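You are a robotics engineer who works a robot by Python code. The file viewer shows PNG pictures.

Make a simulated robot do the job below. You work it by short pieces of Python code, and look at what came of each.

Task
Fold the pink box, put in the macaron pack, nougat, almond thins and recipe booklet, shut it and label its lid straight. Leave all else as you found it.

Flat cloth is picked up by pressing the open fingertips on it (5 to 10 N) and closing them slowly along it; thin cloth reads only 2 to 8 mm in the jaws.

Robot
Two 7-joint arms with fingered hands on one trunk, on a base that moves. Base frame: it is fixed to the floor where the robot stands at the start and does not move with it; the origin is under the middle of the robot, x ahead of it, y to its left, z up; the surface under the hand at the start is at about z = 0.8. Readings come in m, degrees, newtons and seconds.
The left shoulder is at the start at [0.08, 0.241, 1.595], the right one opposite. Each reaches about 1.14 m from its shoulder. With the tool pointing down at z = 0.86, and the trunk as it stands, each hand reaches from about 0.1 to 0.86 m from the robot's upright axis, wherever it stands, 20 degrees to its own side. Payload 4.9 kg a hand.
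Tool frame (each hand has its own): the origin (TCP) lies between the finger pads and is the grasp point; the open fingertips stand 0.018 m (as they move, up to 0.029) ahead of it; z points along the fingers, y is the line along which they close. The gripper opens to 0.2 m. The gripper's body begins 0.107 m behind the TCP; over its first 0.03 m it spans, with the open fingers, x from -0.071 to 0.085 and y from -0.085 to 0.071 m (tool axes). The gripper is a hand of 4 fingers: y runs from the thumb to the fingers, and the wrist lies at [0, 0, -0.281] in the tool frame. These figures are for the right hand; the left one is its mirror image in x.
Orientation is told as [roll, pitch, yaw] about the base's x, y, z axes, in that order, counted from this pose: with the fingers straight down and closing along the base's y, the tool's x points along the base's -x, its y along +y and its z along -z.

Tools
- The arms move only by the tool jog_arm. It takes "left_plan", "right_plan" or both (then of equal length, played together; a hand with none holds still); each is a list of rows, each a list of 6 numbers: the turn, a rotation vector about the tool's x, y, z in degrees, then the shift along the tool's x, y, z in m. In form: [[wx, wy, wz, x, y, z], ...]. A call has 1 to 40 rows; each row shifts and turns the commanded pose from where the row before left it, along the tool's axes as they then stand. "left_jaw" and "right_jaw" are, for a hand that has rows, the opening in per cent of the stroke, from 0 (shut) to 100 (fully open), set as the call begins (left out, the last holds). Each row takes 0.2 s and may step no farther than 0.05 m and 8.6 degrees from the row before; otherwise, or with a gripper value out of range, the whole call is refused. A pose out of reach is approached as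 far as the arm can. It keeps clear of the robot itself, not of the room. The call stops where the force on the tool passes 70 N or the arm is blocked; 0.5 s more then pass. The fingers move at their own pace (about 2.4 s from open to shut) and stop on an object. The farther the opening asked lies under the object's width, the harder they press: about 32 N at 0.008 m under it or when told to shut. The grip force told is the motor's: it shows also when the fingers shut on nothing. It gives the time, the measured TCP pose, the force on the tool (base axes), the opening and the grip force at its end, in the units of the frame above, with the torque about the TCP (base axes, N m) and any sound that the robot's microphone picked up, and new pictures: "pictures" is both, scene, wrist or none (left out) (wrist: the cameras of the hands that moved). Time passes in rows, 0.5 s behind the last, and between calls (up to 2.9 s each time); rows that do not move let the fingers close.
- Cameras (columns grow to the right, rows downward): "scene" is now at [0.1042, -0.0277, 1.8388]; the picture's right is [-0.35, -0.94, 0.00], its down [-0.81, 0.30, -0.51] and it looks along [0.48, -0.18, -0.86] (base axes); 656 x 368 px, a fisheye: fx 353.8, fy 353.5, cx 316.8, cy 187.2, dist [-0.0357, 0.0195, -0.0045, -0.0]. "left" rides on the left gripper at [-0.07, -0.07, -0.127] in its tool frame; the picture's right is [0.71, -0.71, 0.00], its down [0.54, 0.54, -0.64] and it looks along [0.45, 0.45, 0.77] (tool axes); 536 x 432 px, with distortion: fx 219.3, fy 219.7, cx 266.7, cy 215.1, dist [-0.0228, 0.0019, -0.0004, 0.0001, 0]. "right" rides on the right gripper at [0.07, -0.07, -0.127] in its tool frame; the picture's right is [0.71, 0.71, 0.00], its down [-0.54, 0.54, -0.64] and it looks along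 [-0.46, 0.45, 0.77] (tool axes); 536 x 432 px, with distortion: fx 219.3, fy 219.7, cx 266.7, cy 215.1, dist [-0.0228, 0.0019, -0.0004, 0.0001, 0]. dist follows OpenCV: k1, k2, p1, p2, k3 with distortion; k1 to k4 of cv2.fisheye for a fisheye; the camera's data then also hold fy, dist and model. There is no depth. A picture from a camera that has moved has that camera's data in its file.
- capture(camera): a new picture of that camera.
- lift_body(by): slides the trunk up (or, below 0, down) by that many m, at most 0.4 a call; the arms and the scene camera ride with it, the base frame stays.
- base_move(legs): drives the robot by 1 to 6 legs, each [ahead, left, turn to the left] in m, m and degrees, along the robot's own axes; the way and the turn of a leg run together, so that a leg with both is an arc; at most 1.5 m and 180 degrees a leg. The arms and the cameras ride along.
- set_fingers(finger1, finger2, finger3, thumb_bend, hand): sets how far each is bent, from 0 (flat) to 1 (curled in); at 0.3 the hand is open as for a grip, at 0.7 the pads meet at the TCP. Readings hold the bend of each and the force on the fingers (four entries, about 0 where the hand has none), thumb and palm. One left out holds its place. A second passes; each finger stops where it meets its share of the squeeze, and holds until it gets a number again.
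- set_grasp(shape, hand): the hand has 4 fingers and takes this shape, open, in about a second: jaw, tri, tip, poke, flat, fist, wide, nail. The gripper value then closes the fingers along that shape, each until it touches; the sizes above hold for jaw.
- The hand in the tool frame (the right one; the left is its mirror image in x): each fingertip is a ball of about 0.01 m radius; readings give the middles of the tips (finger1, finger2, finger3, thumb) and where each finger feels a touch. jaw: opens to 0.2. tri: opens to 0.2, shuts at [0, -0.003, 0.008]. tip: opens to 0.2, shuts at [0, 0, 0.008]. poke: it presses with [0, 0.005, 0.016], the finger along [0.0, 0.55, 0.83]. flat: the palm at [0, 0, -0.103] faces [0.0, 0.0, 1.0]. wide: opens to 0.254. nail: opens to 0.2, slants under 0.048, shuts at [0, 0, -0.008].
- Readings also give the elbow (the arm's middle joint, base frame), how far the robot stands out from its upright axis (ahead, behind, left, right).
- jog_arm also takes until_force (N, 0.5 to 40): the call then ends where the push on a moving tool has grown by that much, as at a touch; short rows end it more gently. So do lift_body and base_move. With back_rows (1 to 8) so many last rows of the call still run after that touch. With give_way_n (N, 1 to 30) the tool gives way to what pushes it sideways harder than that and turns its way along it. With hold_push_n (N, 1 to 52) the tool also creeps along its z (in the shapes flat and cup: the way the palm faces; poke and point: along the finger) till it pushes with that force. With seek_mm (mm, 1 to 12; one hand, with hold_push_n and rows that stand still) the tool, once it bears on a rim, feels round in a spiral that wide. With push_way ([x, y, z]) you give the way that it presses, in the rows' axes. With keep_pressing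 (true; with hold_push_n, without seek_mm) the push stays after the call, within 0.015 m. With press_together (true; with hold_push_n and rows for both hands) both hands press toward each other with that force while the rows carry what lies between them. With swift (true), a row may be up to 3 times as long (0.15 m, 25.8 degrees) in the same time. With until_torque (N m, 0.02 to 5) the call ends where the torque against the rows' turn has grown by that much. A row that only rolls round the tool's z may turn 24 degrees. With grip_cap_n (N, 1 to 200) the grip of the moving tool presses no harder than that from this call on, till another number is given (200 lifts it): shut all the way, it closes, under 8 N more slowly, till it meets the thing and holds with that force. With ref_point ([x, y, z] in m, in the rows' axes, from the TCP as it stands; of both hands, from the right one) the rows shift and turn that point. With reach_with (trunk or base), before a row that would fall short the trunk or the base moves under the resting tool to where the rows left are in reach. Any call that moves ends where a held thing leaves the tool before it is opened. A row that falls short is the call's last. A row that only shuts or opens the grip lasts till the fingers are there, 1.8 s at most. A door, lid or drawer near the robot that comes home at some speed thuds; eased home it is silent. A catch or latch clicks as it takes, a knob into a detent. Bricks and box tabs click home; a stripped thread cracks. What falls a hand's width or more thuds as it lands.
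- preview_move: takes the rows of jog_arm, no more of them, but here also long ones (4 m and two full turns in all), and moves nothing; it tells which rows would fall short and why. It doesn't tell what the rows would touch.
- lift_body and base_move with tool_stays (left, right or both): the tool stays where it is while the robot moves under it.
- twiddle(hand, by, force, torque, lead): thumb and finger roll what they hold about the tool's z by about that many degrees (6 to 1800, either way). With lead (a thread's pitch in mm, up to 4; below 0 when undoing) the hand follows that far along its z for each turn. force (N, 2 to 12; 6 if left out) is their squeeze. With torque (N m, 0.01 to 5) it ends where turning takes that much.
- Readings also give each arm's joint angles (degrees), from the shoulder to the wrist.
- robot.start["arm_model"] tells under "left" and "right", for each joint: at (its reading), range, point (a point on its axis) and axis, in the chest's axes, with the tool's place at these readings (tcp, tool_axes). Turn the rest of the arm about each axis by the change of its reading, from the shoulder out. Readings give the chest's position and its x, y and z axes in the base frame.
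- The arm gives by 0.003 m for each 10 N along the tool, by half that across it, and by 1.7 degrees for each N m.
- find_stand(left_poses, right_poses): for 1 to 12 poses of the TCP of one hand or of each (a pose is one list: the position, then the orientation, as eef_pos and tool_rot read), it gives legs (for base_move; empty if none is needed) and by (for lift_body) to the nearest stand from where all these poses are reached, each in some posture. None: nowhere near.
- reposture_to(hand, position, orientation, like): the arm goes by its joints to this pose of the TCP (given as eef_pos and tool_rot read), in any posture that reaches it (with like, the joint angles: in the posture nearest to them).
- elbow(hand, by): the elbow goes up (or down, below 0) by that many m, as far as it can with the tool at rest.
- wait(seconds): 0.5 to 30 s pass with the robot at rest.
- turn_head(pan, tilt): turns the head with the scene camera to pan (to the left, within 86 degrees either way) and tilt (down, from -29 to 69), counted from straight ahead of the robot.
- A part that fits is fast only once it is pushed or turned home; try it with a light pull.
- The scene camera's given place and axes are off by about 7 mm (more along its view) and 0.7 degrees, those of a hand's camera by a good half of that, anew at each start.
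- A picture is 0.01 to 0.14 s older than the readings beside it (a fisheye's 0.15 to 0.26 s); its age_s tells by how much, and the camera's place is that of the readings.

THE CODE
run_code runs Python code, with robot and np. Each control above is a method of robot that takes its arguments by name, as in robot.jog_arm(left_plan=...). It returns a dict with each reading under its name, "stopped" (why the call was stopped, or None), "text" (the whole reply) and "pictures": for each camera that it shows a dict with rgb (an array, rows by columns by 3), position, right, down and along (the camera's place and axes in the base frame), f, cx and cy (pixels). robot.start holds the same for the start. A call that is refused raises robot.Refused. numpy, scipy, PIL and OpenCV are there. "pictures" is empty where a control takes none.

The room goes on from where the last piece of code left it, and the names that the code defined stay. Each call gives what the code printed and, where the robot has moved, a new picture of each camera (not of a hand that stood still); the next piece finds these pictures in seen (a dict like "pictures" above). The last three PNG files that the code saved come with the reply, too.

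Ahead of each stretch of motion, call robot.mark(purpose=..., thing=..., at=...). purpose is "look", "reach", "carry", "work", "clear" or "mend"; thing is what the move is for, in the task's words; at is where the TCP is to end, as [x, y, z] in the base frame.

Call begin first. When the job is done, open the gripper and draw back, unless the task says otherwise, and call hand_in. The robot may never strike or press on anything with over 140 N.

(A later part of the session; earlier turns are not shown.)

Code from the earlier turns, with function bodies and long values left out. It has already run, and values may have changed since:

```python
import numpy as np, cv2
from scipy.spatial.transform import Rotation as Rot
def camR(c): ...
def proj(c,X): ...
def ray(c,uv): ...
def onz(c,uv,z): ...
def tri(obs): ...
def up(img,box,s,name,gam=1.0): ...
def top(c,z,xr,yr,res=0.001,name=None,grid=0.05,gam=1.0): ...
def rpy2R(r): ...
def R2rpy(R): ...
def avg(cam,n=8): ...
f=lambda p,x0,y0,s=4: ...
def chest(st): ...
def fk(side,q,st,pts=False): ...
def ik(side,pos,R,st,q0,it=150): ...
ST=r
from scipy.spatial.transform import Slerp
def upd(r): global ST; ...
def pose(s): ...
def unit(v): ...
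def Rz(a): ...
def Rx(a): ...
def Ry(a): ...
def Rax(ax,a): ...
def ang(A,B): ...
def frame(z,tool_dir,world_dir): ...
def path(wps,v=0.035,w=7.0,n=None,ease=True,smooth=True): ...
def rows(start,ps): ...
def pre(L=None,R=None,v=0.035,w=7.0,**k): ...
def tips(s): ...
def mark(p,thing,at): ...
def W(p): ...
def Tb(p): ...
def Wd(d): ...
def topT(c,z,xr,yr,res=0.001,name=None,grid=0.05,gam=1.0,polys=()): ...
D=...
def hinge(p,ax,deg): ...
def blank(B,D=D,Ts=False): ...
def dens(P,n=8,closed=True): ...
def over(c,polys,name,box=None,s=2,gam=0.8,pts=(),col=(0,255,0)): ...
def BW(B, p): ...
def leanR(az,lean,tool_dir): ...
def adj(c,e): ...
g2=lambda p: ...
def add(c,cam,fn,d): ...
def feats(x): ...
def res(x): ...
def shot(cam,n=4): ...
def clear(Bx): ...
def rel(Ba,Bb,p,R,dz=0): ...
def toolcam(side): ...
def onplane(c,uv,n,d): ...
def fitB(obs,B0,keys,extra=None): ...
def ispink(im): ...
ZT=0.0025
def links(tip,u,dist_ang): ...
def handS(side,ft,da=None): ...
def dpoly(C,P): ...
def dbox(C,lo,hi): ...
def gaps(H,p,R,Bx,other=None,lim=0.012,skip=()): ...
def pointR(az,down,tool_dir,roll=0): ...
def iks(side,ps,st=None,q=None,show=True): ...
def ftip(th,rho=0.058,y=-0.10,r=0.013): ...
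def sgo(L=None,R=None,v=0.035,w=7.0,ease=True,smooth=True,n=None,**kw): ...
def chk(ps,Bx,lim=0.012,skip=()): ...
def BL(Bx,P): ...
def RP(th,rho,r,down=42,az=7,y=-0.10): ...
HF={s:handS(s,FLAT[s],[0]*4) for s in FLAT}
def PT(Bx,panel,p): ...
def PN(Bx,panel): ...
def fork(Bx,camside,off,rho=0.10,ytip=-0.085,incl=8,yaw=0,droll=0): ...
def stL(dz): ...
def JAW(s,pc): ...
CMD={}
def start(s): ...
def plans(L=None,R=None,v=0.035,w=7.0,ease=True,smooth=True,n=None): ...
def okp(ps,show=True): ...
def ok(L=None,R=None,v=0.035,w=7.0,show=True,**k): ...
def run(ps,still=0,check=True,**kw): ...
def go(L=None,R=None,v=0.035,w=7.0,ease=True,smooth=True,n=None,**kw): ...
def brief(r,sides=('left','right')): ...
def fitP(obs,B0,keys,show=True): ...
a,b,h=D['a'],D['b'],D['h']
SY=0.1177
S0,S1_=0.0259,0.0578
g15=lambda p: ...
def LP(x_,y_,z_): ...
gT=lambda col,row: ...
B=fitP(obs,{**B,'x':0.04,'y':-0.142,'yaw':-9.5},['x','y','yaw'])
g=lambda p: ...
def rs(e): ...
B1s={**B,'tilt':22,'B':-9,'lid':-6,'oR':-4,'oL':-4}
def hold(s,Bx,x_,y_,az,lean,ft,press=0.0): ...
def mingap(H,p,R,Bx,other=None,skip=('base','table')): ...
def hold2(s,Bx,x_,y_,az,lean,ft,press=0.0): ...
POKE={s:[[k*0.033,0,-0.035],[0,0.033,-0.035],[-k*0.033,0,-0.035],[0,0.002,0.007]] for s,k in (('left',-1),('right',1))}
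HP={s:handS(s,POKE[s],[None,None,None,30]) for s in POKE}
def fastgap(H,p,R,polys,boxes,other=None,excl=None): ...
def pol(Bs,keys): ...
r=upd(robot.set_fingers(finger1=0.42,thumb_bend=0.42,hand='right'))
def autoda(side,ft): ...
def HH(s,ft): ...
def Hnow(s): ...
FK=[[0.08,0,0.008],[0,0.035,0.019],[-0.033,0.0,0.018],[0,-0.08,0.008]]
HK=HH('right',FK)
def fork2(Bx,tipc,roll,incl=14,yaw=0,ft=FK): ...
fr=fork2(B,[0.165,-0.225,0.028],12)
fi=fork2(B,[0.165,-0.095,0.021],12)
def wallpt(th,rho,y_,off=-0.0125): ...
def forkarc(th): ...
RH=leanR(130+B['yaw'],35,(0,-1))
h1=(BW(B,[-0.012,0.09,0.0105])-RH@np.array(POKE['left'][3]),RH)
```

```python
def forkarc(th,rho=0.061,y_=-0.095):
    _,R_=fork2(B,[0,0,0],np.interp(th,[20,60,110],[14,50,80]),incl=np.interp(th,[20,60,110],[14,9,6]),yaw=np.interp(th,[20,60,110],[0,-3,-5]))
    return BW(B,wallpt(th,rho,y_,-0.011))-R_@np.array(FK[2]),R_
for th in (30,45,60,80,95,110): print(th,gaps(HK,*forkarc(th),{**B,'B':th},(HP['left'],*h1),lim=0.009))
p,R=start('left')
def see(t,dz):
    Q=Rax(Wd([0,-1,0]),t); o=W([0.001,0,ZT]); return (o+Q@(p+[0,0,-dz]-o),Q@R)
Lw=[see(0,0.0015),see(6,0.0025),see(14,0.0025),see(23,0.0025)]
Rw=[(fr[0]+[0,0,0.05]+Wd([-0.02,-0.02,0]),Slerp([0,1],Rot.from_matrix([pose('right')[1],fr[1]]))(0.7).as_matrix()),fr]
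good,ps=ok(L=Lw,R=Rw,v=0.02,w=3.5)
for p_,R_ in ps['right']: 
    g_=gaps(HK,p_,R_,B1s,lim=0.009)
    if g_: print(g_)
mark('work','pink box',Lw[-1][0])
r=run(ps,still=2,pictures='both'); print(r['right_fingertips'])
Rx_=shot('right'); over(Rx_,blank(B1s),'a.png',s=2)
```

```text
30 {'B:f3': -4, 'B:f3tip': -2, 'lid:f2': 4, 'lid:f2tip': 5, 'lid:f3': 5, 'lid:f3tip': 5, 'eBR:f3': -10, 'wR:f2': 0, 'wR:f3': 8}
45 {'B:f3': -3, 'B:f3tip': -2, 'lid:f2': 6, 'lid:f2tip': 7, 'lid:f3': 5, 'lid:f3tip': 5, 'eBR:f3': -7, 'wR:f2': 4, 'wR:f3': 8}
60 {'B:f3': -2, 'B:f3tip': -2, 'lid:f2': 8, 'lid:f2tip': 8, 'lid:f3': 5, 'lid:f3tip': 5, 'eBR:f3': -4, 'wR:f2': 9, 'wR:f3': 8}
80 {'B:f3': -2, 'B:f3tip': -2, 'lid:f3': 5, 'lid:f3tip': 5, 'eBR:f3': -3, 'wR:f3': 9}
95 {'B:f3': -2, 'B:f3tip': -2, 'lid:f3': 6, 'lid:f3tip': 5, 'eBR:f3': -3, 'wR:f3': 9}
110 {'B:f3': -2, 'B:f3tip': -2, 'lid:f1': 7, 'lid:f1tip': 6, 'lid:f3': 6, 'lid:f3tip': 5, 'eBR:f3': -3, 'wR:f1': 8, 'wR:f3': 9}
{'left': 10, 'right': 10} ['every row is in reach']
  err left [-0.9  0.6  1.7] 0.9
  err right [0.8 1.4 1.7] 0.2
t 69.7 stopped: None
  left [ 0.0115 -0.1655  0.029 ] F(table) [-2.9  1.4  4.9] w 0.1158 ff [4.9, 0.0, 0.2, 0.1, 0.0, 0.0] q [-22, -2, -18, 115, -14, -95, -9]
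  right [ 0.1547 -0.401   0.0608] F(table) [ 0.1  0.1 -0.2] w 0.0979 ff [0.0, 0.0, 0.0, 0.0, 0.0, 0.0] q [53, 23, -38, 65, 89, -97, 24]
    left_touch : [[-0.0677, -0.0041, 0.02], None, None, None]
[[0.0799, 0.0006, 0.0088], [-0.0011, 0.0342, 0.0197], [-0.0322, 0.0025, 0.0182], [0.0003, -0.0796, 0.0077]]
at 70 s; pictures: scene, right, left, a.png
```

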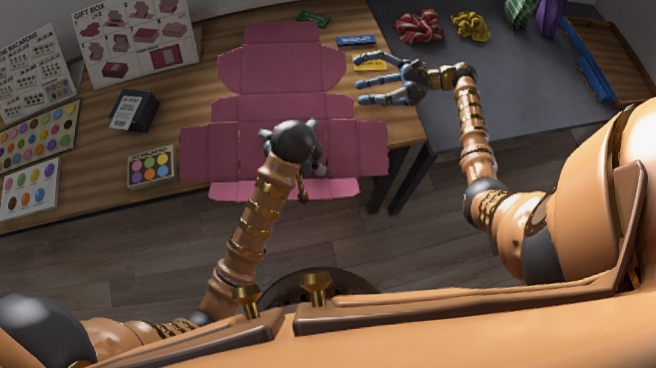

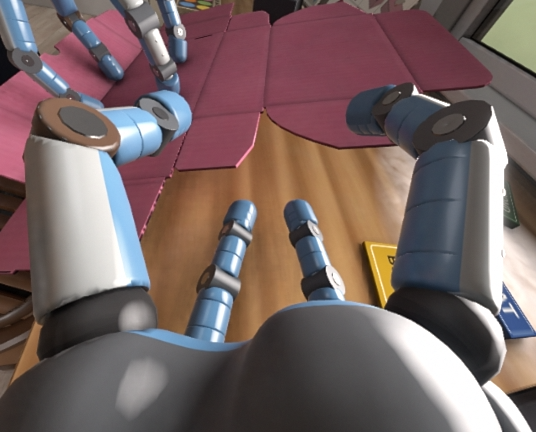

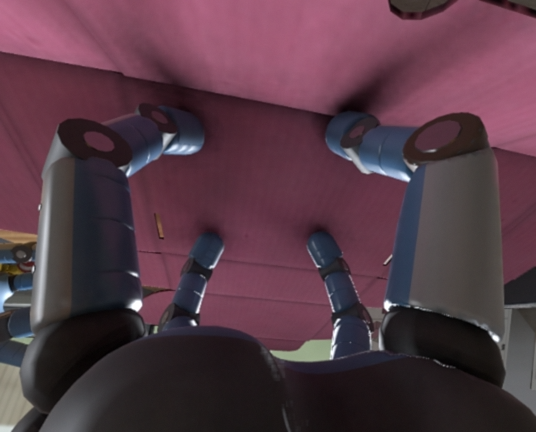

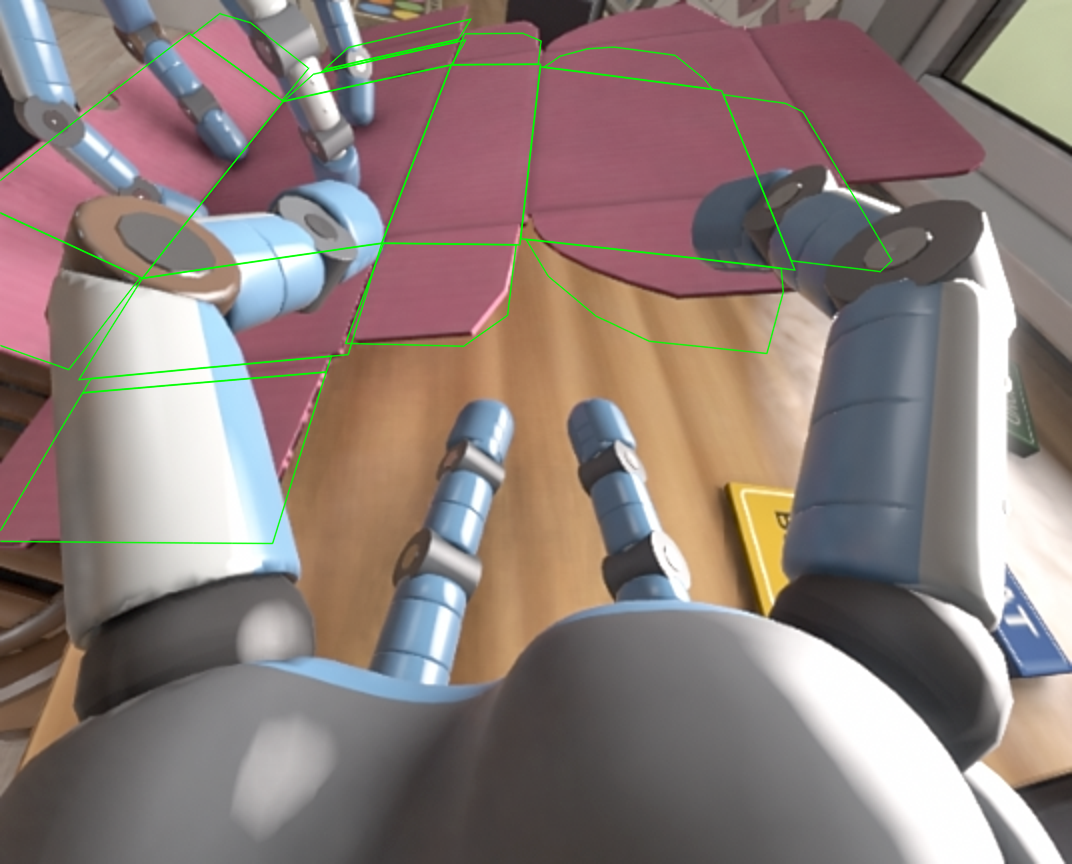

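```python
Sx=shot('scene'); Lx=shot('left'); l0=a+h; l1=l0+D['lid']
obs=[(Rx_,'B',(l0,-0.118),g2((528,218))),(Rx_,'B',(l0,0.118),g2((543,52))),(Rx_,'eBR',(a,-0.194),g2((350,340))),(Rx_,'lid',(l1,0.108),g2((750,28))),(Rx_,'lid',((l1,-1),(l1,1)),g2((812,150))),(Rx_,'tuck',((l1+0.066,-1),(l1+0.066,1)),g2((925,88))),(Rx_,'tuck',((0,-0.108),(1,-0.108)),g2((900,177))),
(Lx,'base',(S0,-SY),(157,213)),(Lx,'base',(S1_,-SY),(161,239)),(Lx,'base',(-a,-b),(124,76))]
B1s=fitP(obs,B1s,['x','y','yaw','tilt','B','lid'])
over(Rx_,blank(B1s),'a.png',s=2); over(Sx,blank(B1s),'b.png',box=(160,10,420,220),s=4)
for k in ('B','eBR','wR'): print(k,Tb(blank(B1s)[k]).round(3).tolist())
print(Tb(tips('right')))
fi=fork2(B,[0.158,-0.095,0.028],18); print(gaps(HK,*fi,B1s,(Hnow('left'),*pose('left')),lim=0.02))
```

```text
res [-2.5  2.3  0.9 -0.8 -0.   2.2 -1.1 -0.7 -2.   1.9 -0.3  0.4  2.8  1.2
  0.6 -0.2 -0.2] {'x': 0.0427, 'y': -0.1408, 'yaw': -10.5348, 'tilt': 20.8393, 'B': 1.5251, 'lid': -2.5632}
B [[0.092, -0.275, 0.039], [0.161, -0.289, 0.068], [0.202, -0.05, 0.083], [0.134, -0.036, 0.055]]
eBR [[0.093, -0.275, 0.04], [0.081, -0.347, 0.035], [0.13, -0.357, 0.055], [0.15, -0.34, 0.063], [0.159, -0.288, 0.067]]
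wR [[0.164, -0.284, 0.069], [0.172, -0.314, 0.071], [0.189, -0.343, 0.078], [0.21, -0.36, 0.085], [0.263, -0.371, 0.104], [0.289, -0.329, 0.114], [0.297, -0.31, 0.116]]
[[ 0.2022 -0.3844  0.1235]
 [ 0.1849 -0.3919  0.0371]
 [ 0.1415 -0.3878  0.0288]
 [ 0.0922 -0.3714  0.101 ]]
{'B:f3': 9, 'eBR:f3': 7, 'eBR:palm': 9, 'wR:f2': 9, 'table:f3': 9, 'table:f3tip': 9, 'table:palm': 9}
at 70 s; pictures: a.png, b.png
```

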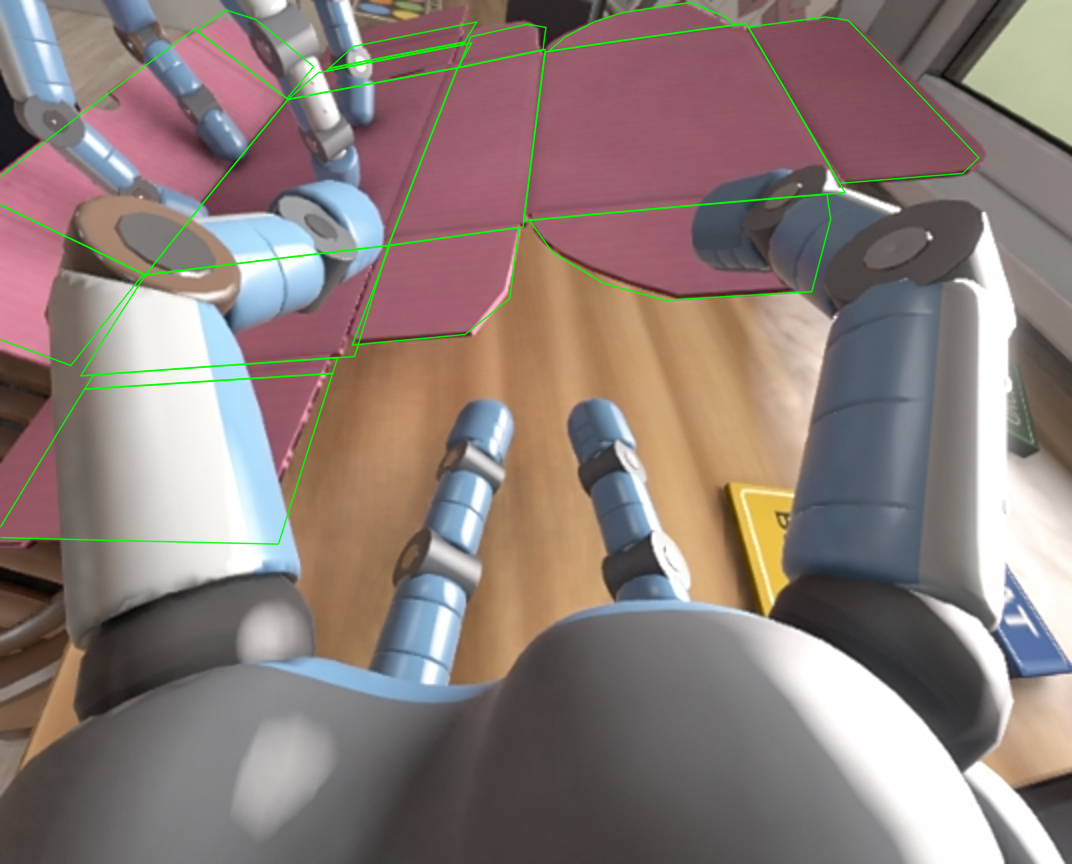

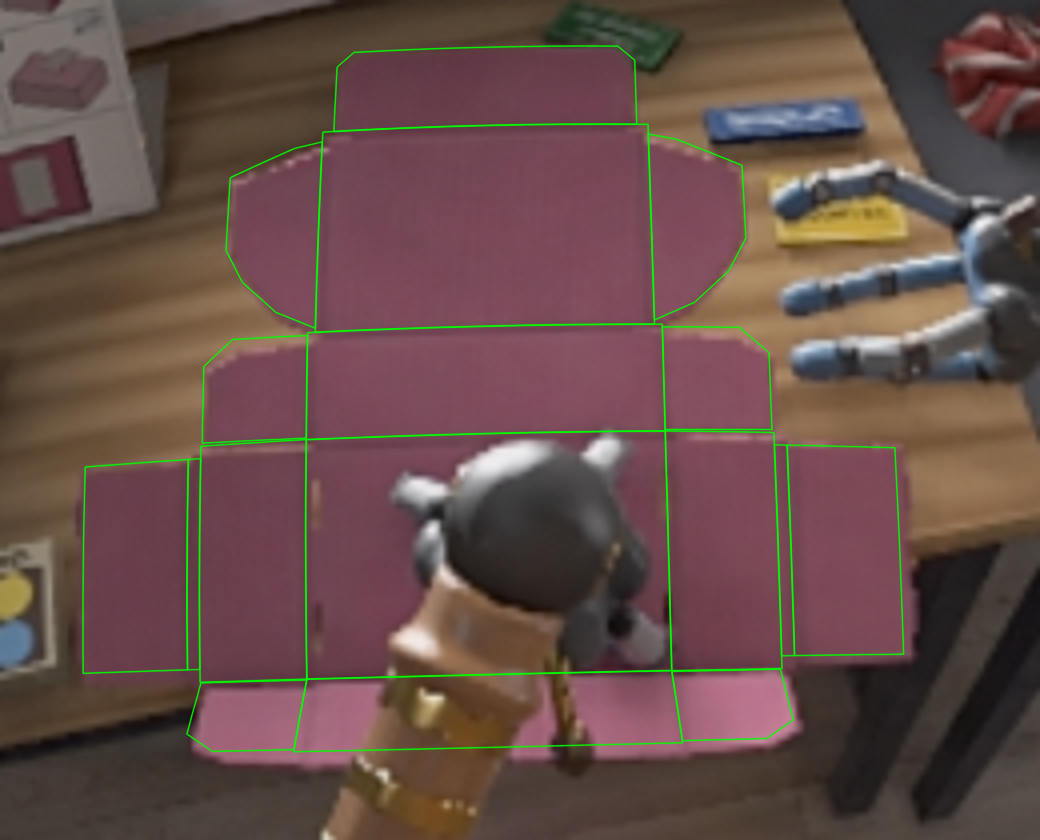

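```python
B={**B,'x':0.0405,'yaw':-10.3}
fi=fork2(B,[0.160,-0.095,0.0235],16)
mark('reach','pink box lid',fi[0])
r=go(R=[fi],v=0.025)
p,R=start('left'); o_=W([0.001,0,ZT])
def back(t): Q=Rax(Wd([0,-1,0]),-t); return (o_+Q@(p-o_),Q@R)
RH=leanR(130+B['yaw'],35,(0,-1)); thL=np.array(POKE['left'][3])
h1=(BW(B,[-0.012,0.09,0.0105])-RH@thL,RH)
b1=back(9); up1=(b1[0]+Wd([0.008,0.01,0.035]),b1[1]); up2=(h1[0]+Wd([0.01,-0.02,0.075]),RH)
print(ang(R,RH))
good,ps=ok(L=[b1,up1,up2],v=0.025,w=6); chk({'left':ps['left'][3:]},{**B,'tilt':11},lim=0.008)
mark('reach','pink box',h1[0])
r=run(ps,left_jaw=61,pictures='both')
```

```text
err right [ 0.3  1.8 -1.9] 0.4
t 71.6 stopped: None
  right [ 0.1716 -0.2719  0.0523] F(table) [0.1 0.3 0.5] w 0.0979 ff [0.0, 0.0, 0.0, 0.0, 0.0, 0.0] q [44, 18, -38, 70, 87, -87, 24]
    left_touch : [[-0.0683, -0.0053, 0.0195], None, None, None]
31.680360685697153
{'left': 10} ['every row is in reach']
  err left [1.4 3.1 0.1] 0.3
t 74.1 stopped: None
  left [ 0.0534 -0.0621  0.0942] F(table) [0.4 0.1 0.5] w 0.1212 ff [0.0, 0.0, 0.0, 0.0, 0.0, 0.1] q [-4, -4, 0, 123, 28, -96, -47]
    right_touch : [None, [0.0087, 0.0477, -0.0593], None, None]
at 74 s; pictures: scene, right, left
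```

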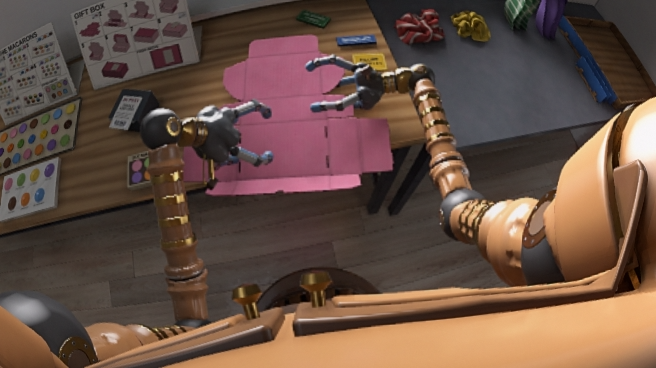

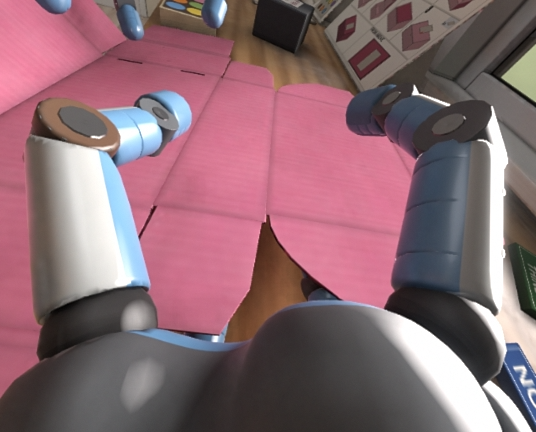

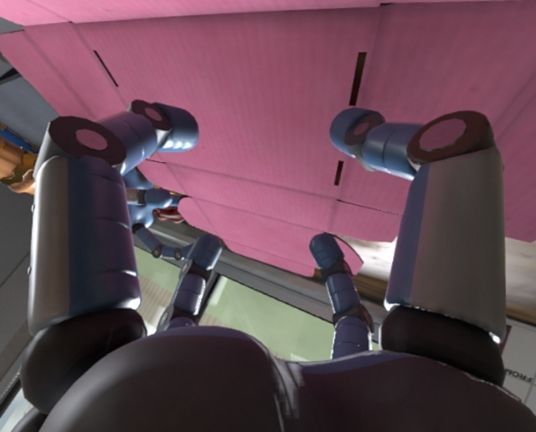

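```python
Lx=shot('left'); Rx_=shot('right')
obs=[(Lx,'base',(-S1_,SY),(363,52)),(Lx,'base',(-S0,SY),(353,105)),(Lx,'base',(S0,SY),(341,161)),(Lx,'base',(S1_,SY),(337,185)),(Lx,'base',(a,b),(338,201)),(Lx,'base',(-S1_,-SY),(94,51)),(Lx,'base',(-S0,-SY),(117,86)),(Lx,'base',(-a,b),(380,5)),(Rx_,'base',(a,-b),(154,206)),(Rx_,'B',(l0,-0.118),(267,214))]
Bt=fitP(obs,{**B,'tilt':8},['x','y','yaw','z','pitch','roll'])
c0=Tb(BW(Bt,[0,0,0])); print(c0)
B={**B,'x':float(c0[0]),'y':float(c0[1]),'yaw':Bt['yaw']}
r=upd(robot.set_grasp(shape='poke',hand='left')); print(r['left_fingertips'])
RH=leanR(130+B['yaw'],35,(0,-1)); h1=(BW(B,[-0.012,0.088,0.0105])-RH@thL,RH)
print(Tb(BW(Bt,[-0.012,0.088,0])))
r=go(L=[(h1[0]+[0,0,0.03],RH),(h1[0]+[0,0,0.003],RH)],v=0.02); print(r['left_fingertips'])
r=go(L=[(h1[0]+[0,0,-0.014],RH)],v=0.003,ease=False,until_force=20); print(Tb(tips('left')))
```

```text
res [ 0.4  1.7 -0.4 -0.6 -0.5 -0.3 -1.8  0.3 -2.8 -0.2  1.5  0.3 -0.7  1.1
  0.9 -1.2  0.7 -0.6 -1.   0.4] {'x': 0.0401, 'y': -0.1433, 'yaw': -10.6586, 'z': 0.0133, 'pitch': -2.9676, 'roll': -6.8399}
[ 0.0376 -0.1433  0.0202]
[[-0.0329, -0.0002, -0.0366], [0.0005, 0.0326, -0.0346], [0.0335, 0.0002, -0.0377], [-0.0002, 0.006, 0.0052]]
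[ 0.0435 -0.0553  0.0098]
  err left [ 0.3 -1.4  1.6] 0.2
t 77.4 stopped: None
  left [ 0.0397 -0.0511  0.0237] F(table) [-1.   2.3  3.5] w 0.0 ff [0.0, 0.0, 0.0, 0.1, 3.7, 0.1] q [-3, -9, 1, 117, 29, -88, -54]
    left_touch : [None, None, None, [0.0062, 0.0029, 0.0168]]
    right_touch : [None, [0.0084, 0.047, -0.0589], None, None]
[[-0.034, -0.0004, -0.0392], [0.0, 0.0351, -0.039], [0.0335, 0.0001, -0.0391], [0.0006, 0.0038, 0.0062]]
  err left [-1.7 -1.4  7. ] 0.7
t 79.1 stopped: None
  left [ 0.0376 -0.0511  0.0121] F(table) [-1.2  6.5 18.6] w 0.0 ff [0.0, 0.1, 0.1, 0.1, 18.5, 0.1] q [-3, -10, 1, 116, 30, -86, -55]
    left_touch : [None, None, None, [-0.0033, 0.0082, 0.014]]
    right_touch : [None, [0.0054, 0.0378, -0.0069], [-0.036, -0.0022, -0.0086], None]
[[-0.0034 -0.0477  0.0436]
 [ 0.0404 -0.0563  0.0642]
 [ 0.0555 -0.0149  0.0441]
 [ 0.0423 -0.059   0.0135]]
at 79 s; pictures: scene, left
```

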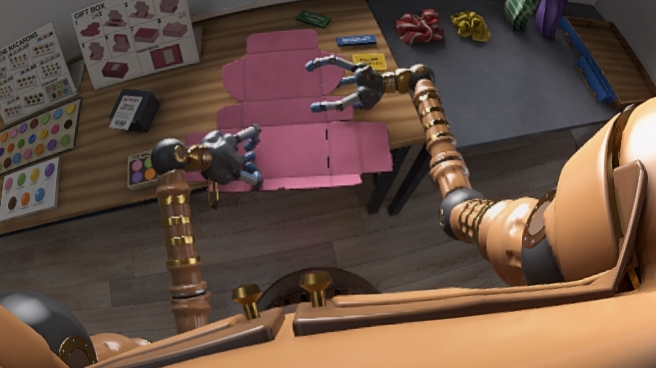

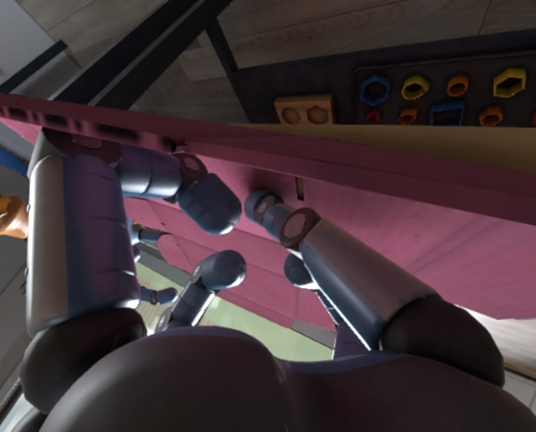

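```python
Sx=shot('scene'); Rx_=shot('right'); Bx={**B,'B':22}
over(Sx,blank(Bx),'a.png',box=(160,10,420,220),s=4); over(Rx_,blank(Bx),'b.png',s=2); print(ST['right_force'],ST['right_finger forces'],BL(B,tips('right')))
```

```text
[-0.1, -1.4, -1.0] [0.0, 1.9, 3.6, 0.1, 0.0, 0.0] [[ 0.1927 -0.0774  0.1136]
 [ 0.184  -0.0892  0.0256]
 [ 0.1427 -0.0915  0.0122]
 [ 0.0845 -0.0875  0.0827]]
at 79 s; pictures: a.png, b.png
```

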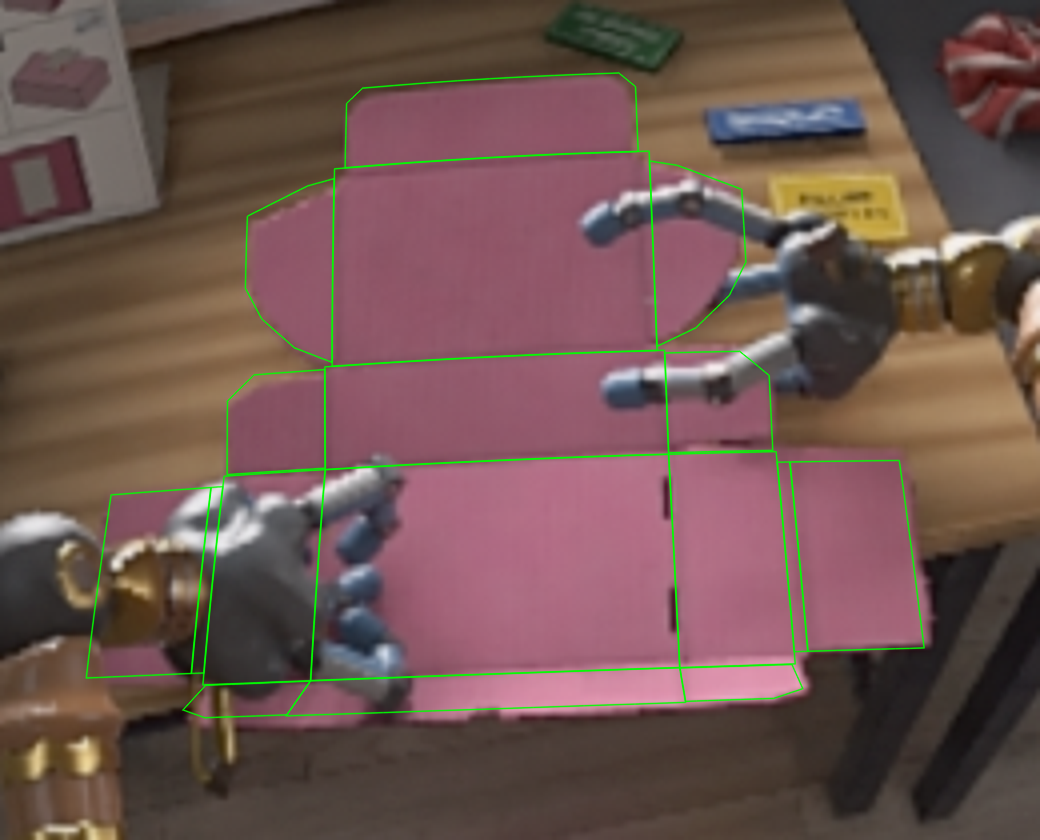

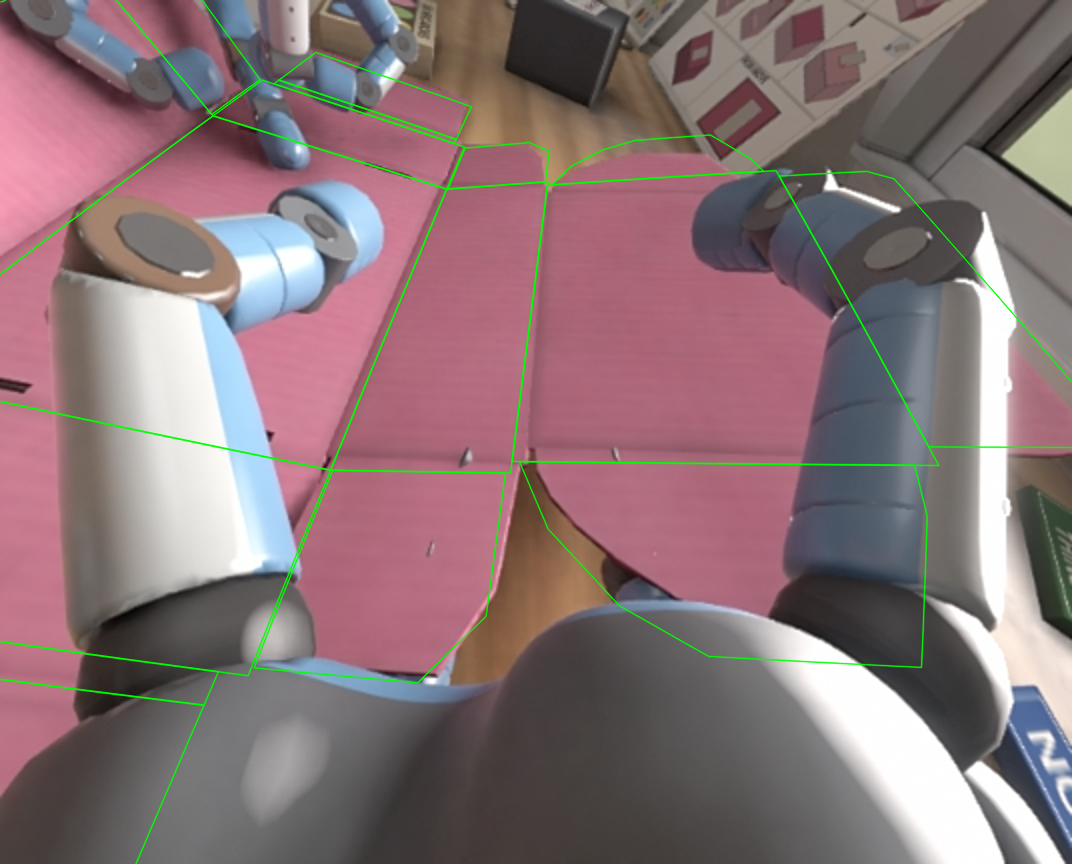

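```python
p,R=start('left')
def forkarc(th,rho=0.061,y_=-0.093,off=-0.009):
    _,R_=fork2(B,[0,0,0],np.interp(th,[20,60,110],[16,50,80]),incl=np.interp(th,[20,60,110],[14,9,6]),yaw=np.interp(th,[20,60,110],[0,-3,-5]))
    return BW(B,wallpt(th,rho,y_,off))-R_@np.array(FK[2]),R_
arc=[forkarc(t) for t in (30,45,60,75,90,100,110)]
good,ps=ok(R=arc,v=0.014,w=6)
mark('work','pink box back wall',arc[-1][0])
r=go(L=[(p+Wd([0,0.001,-0.005]),R)],n=2,ease=False)
r=go(R=arc,v=0.014,w=6,still=3,pictures='both'); print(r['left_mean force'],BL(B,tips('right')))
Sx=shot('scene'); Rx_=shot('right'); Bx={**B,'B':110}
over(Sx,blank(Bx),'a.png',box=(160,10,420,220),s=4); over(Rx_,blank(Bx),'b.png',s=2)
```

```text
{'right': 13} ['every row is in reach']
  err left [-1.1 -1.3 10.7] 0.7
t 80.0 stopped: None
  left [ 0.0382 -0.0499  0.0108] F(table) [-4.4  4.7 28.9] w 0.0 ff [0.1, 0.1, 0.1, 0.1, 28.1, 0.1] q [-3, -10, 1, 115, 30, -86, -55]
    left_touch : [None, None, None, [-0.0017, 0.0017, 0.0102]]
    right_touch : [None, [0.007, 0.0467, -0.0595], [-0.0358, -0.0029, -0.0091], None]
t 82.7 stopped: stopped in row 12 (right hand): the held thing left the tool; the commanded pose is now the measured one
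  right [ 0.0967 -0.2632  0.0994] F(table) [ 2.1 -0.3 -1.2] w 0.098 ff [0.1, 0.6, 1.9, 0.1, 0.0, 0.0] q [51, 2, -33, 90, 84, -93, -22]
    left_touch : [None, None, None, [-0.0011, -0.0039, 0.0188]]
    right_touch : [None, [0.0042, 0.0278, 0.0191], [-0.0295, -0.0026, 0.0193], None]
Traceback (most recent call last):
  File "code53", line 10, in <module>
    r=go(R=arc,v=0.014,w=6,still=3,pictures='both'); print(r['left_mean force'],BL(B,tips('right')))
                                                           ~^^^^^^^^^^^^^^^^^^^
KeyError: 'left_mean force'
at 83 s; pictures: scene, right, left
```

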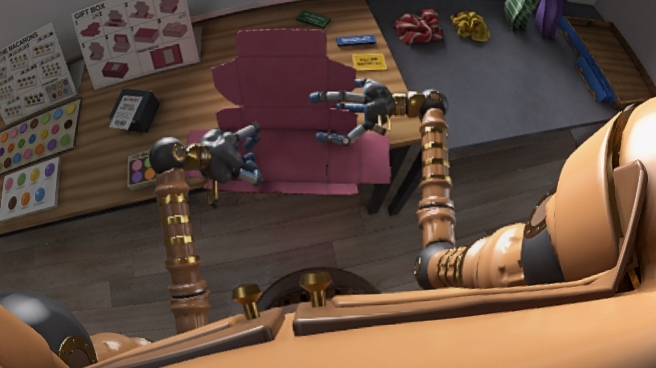

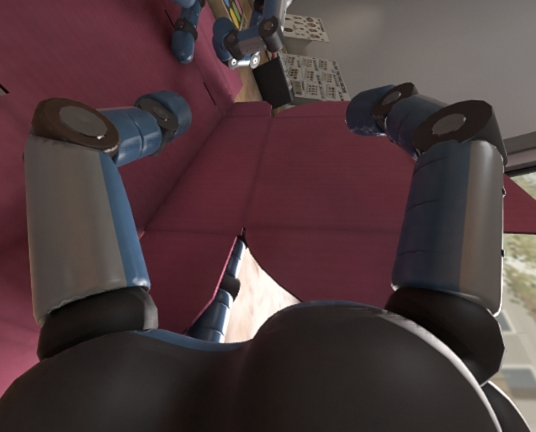

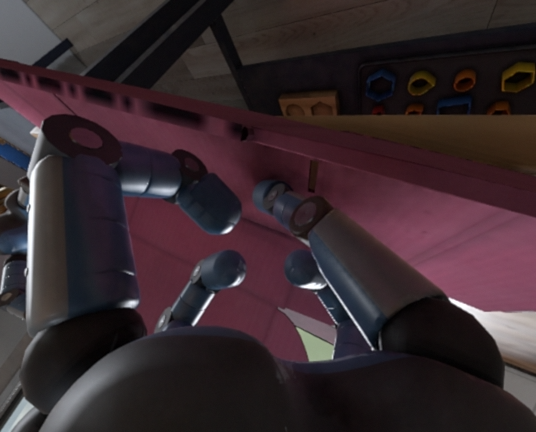

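```python
Sx=shot('scene'); Rx_=shot('right'); print(ST['left_force'],ST['left_fingertips'],Tb(tips('left')[3]),BL(B,tips('right')))
Bx={**B,'B':85}
over(Sx,blank(Bx),'a.png',box=(160,10,420,220),s=4,gam=0.6); over(Rx_,blank(Bx),'b.png',s=2,gam=0.6)
```

```text
[-2.8, -1.4, 21.1] [[-0.034, -0.0004, -0.0392], [0.0, 0.0351, -0.039], [0.0335, 0.0001, -0.0391], [0.0, 0.0003, 0.0078]] [ 0.0402 -0.0579  0.0132] [[ 0.052  -0.0863  0.1678]
 [ 0.1143 -0.0893  0.1054]
 [ 0.0992 -0.0925  0.0621]
 [ 0.0069 -0.0972  0.0648]]
at 83 s; pictures: a.png, b.png
```

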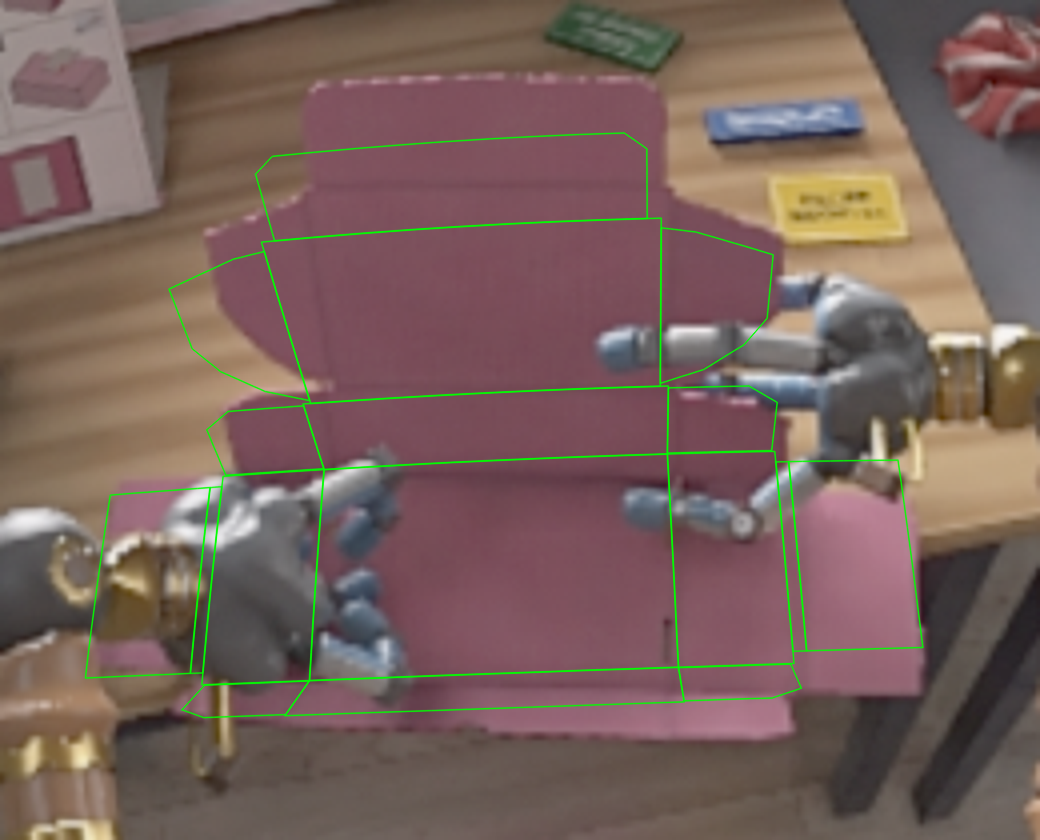

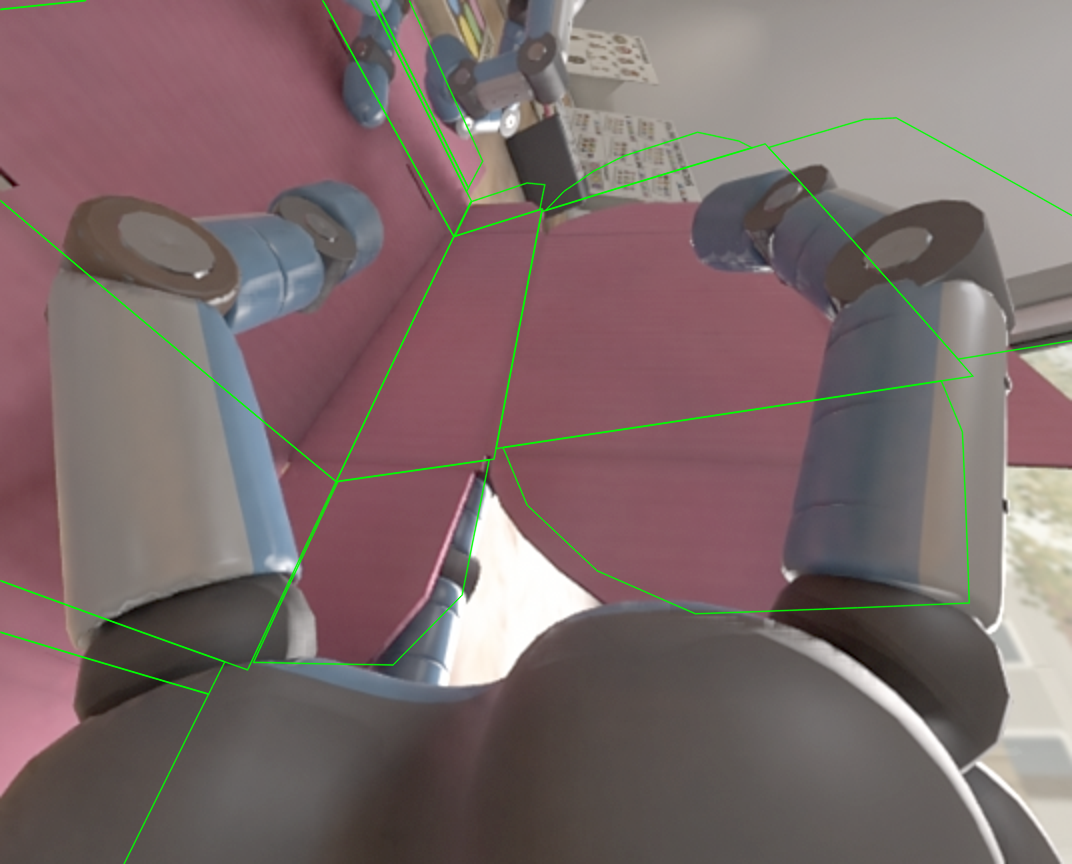

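```python
g=lambda p:f(p,160,10,4); Lx=shot('left')
obs=[(Sx,'iR',(-D['ia'],-0.2844),g((921,692))),(Sx,'iL',(D['ia'],0.2844),g((117,484))),(Sx,'lid',(l1,0.112),g((308,190))),(Sx,'lid',(l1,-0.112),g((668,187))),(Sx,'B',(l0,0.118),g((330,387))),(Sx,'base',(-S1_,-SY),g((668,662))),(Sx,'base',(-S0,-SY),g((666,620))),
(Sx,'tuck',((l1+0.066,-1),(l1+0.066,1)),g((480,76))),(Rx_,'base',(a,-b),g2((288,466))),(Rx_,'B',(l0,-0.118),g2((488,460))),(Rx_,'B',(l0,0.118),g2((548,232))),(Rx_,'base',(S0,SY),g2((408,165))),(Rx_,'base',(S1_,SY),g2((431,209))),(Sx,'F',((-a-h,-1),(-a-h,1)),g((700,738))),(Sx,'F',((-a-h,-1),(-a-h,1)),g((400,727)))]
Bt=fitP(obs,{**B,'B':70},['x','y','yaw','B','lid','F']); print(BL(Bt,tips('right')),BL(Bt,tips('left')[3]))
B={**Bt,'lid':0}
over(Sx,blank(Bt),'a.png',box=(160,10,420,220),s=4,gam=0.6)
def forkarc(th,rho=0.108,y_=-0.09,off=-0.009):
    _,R_=fork2(B,[0,0,0],np.interp(th,[70,85,112],[78,92,108]),incl=np.interp(th,[20,60,110],[14,9,6]),yaw=-3)
    return BW(B,wallpt(th,np.interp(th,[70,90,112],[rho,0.125,0.135]),y_,off))-R_@np.array(FK[1]),R_
for th in (72,85,100,112): print(th,gaps(HK,*forkarc(th),{**B,'B':th},(Hnow('left'),*pose('left')),lim=0.009),gaps(Hnow('left'),*pose('left'),{**B,'B':th+3},lim=0.012,skip=('base','table')))
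```

```text
res [ 0.3  0.5  0.8 -0.2 -0.8 -1.2  1.3 -0.7 -1.7  0.8 -0.2  0.5  0.7 -0.2
  1.5  1.5 -0.5 -5.7  1.  -2.6 -0.3  0.5 -0.1  0.7  0.   0.  -0. ] {'x': 0.0254, 'y': -0.1425, 'yaw': -14.9788, 'B': 73.1441, 'lid': -5.428, 'F': 49.9604}
[[ 0.0704 -0.0798  0.1678]
 [ 0.1328 -0.0781  0.1054]
 [ 0.1179 -0.0824  0.0621]
 [ 0.0263 -0.094   0.0648]] [-0.0076  0.0856  0.0092]
72 {'B:f3': 2, 'B:f3tip': 1, 'lid:f2': -4, 'lid:f2tip': -4, 'lid:f3': 6, 'lid:f3tip': 6, 'eBR:f3': 3, 'wR:f2': -4} {'F:f1': 9}
85 {'B:f3': 1, 'B:f3tip': 0, 'lid:f2': -4, 'lid:f2tip': -4, 'lid:f3': 1, 'lid:f3tip': 0, 'eBR:f3': 3, 'wR:f2': -3, 'wR:f3': 3} {'F:f1': 9}
100 {'B:f3': -2, 'B:f3tip': -2, 'lid:f2': -3, 'lid:f2tip': -4, 'lid:f3': -4, 'lid:f3tip': -5, 'eBR:f3': 1, 'wR:f2': -1, 'wR:f3': -3, 'wR:f3tip': 8} {'F:f1': 9}
112 {'B:f3': 0, 'B:f3tip': 0, 'lid:f2': -3, 'lid:f2tip': -4, 'lid:f3': -8, 'lid:f3tip': -9, 'eBR:f3': 2, 'wR:f2': -1, 'wR:f3': -6, 'wR:f3tip': 7} {'F:f1': 9, 'lid:f2': -7, 'lid:palm': 9, 'eBL:f3': 5, 'wL:palm': 4}
at 83 s; pictures: a.png
```

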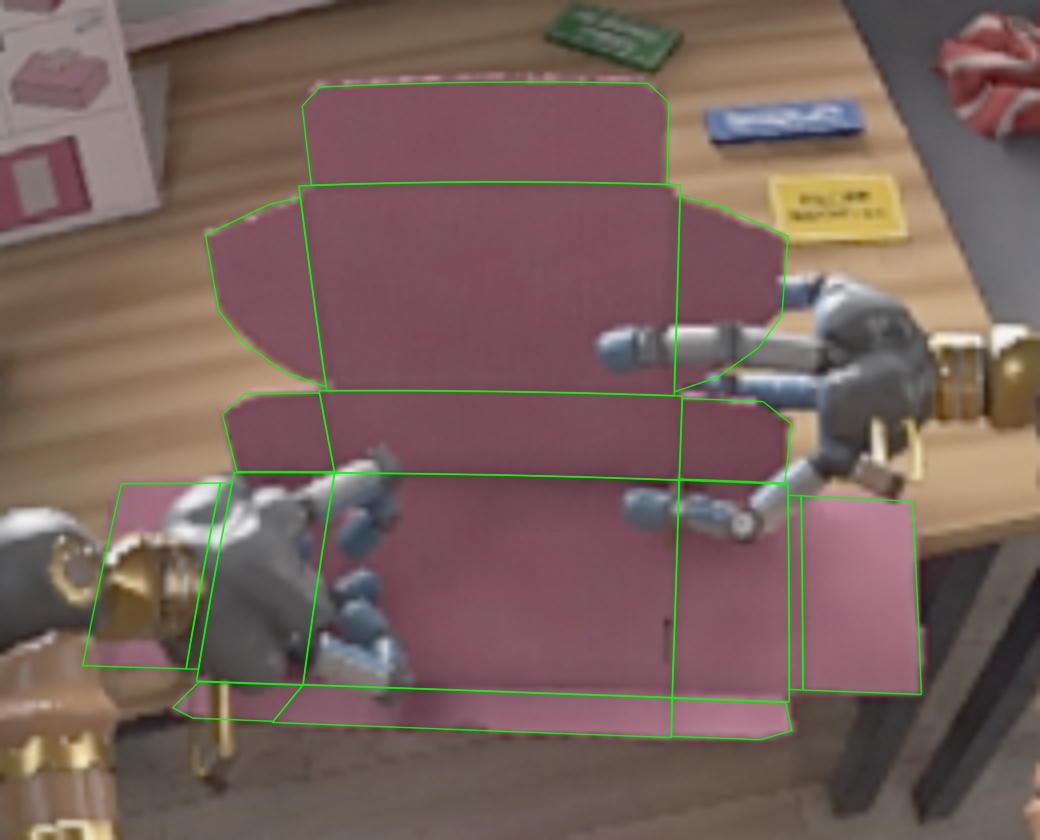

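```python
def forkarc(th,y_=-0.088,off=-0.0095):
    _,R_=fork2(B,[0,0,0],np.interp(th,[73,85,112],[80,91,116]),incl=np.interp(th,[73,112],[7,4]),yaw=-2)
    return BW(B,wallpt(th,np.interp(th,[73,90,112],[0.118,0.14,0.155]),y_,off))-R_@np.array(FK[1]),R_
for th in (75,85,100,112): print(th,gaps(HK,*forkarc(th),{**B,'B':th},(Hnow('left'),*pose('left')),lim=0.009))
p,R=start('left'); print(p,pose('left')[0])
arc=[forkarc(t) for t in (75,85,95,104,112)]
good,ps=ok(R=arc,v=0.014,w=5)
r=go(L=[(p+Wd([0,0,-0.006]),R)],n=2,ease=False)
r=go(R=arc,v=0.014,w=5,still=3,pictures='both'); print(r['left_force'],r['left_fingertips'][3],BL(B,tips('right')))
Sx=shot('scene'); Rx_=shot('right'); Bx={**B,'B':110}
over(Sx,blank(Bx),'a.png',box=(160,10,420,220),s=4,gam=0.6); over(Rx_,blank(Bx),'b.png',s=2,gam=0.6)
```

```text
75 {'B:f3': 2, 'B:f3tip': 1, 'lid:f2': -3, 'lid:f2tip': -4, 'lid:f3': 2, 'lid:f3tip': 1, 'eBR:f3': 3, 'wR:f2': -2, 'wR:f3': 4}
85 {'B:f3': 4, 'B:f3tip': 4, 'lid:f2': -3, 'lid:f2tip': -3, 'lid:f3': 1, 'lid:f3tip': 0, 'eBR:f3': 7, 'wR:f2': -1, 'wR:f3': 3}
100 {'lid:f2': -3, 'lid:f2tip': -3, 'lid:f3': 0, 'lid:f3tip': -1, 'wR:f2': -1, 'wR:f3': 2}
112 {'lid:f2': -2, 'lid:f2tip': -4, 'lid:f3': 0, 'lid:f3tip': -2, 'wR:f2': 0, 'wR:f3': 2}
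[ 0.4436 -0.0557  0.8001] [ 0.441  -0.0602  0.8193]
{'right': 12} ['every row is in reach']
  err left [-3.5 -1.3 20.6] 1.2
t 83.6 stopped: None
  left [ 0.0359 -0.0499  0.0147] F(table) [-8.   3.3 24.8] w 0.0 ff [0.0, 0.1, 0.0, 0.0, 24.5, 0.1] q [-3, -10, 1, 116, 31, -86, -55]
    left_touch : [None, None, None, [-0.0003, -0.0003, 0.0126]]
    right_touch : [None, [0.0056, 0.0279, 0.0186], [-0.0297, -0.002, 0.0195], None]
t 85.1 stopped: stopped in row 6 (right hand): the held thing left the tool; the commanded pose is now the measured one
  right [ 0.0881 -0.2726  0.0998] F(table) [ 1.4 -0.6  0.6] w 0.098 ff [0.0, 1.8, 0.0, 0.0, 0.0, 0.0] q [52, 0, -31, 92, 83, -94, -36]
    left_touch : [None, None, None, [-0.0006, -0.0037, 0.0171]]
    right_touch : [None, [0.0047, 0.0305, 0.0187], None, None]
[-3.6, -0.1, 16.2] [-0.0011, -0.0001, 0.0073] [[ 0.0478 -0.0908  0.1587]
 [ 0.1265 -0.0888  0.1121]
 [ 0.1181 -0.0937  0.0698]
 [ 0.0303 -0.1048  0.048 ]]
at 85 s; pictures: scene, right, a.png, b.png
```

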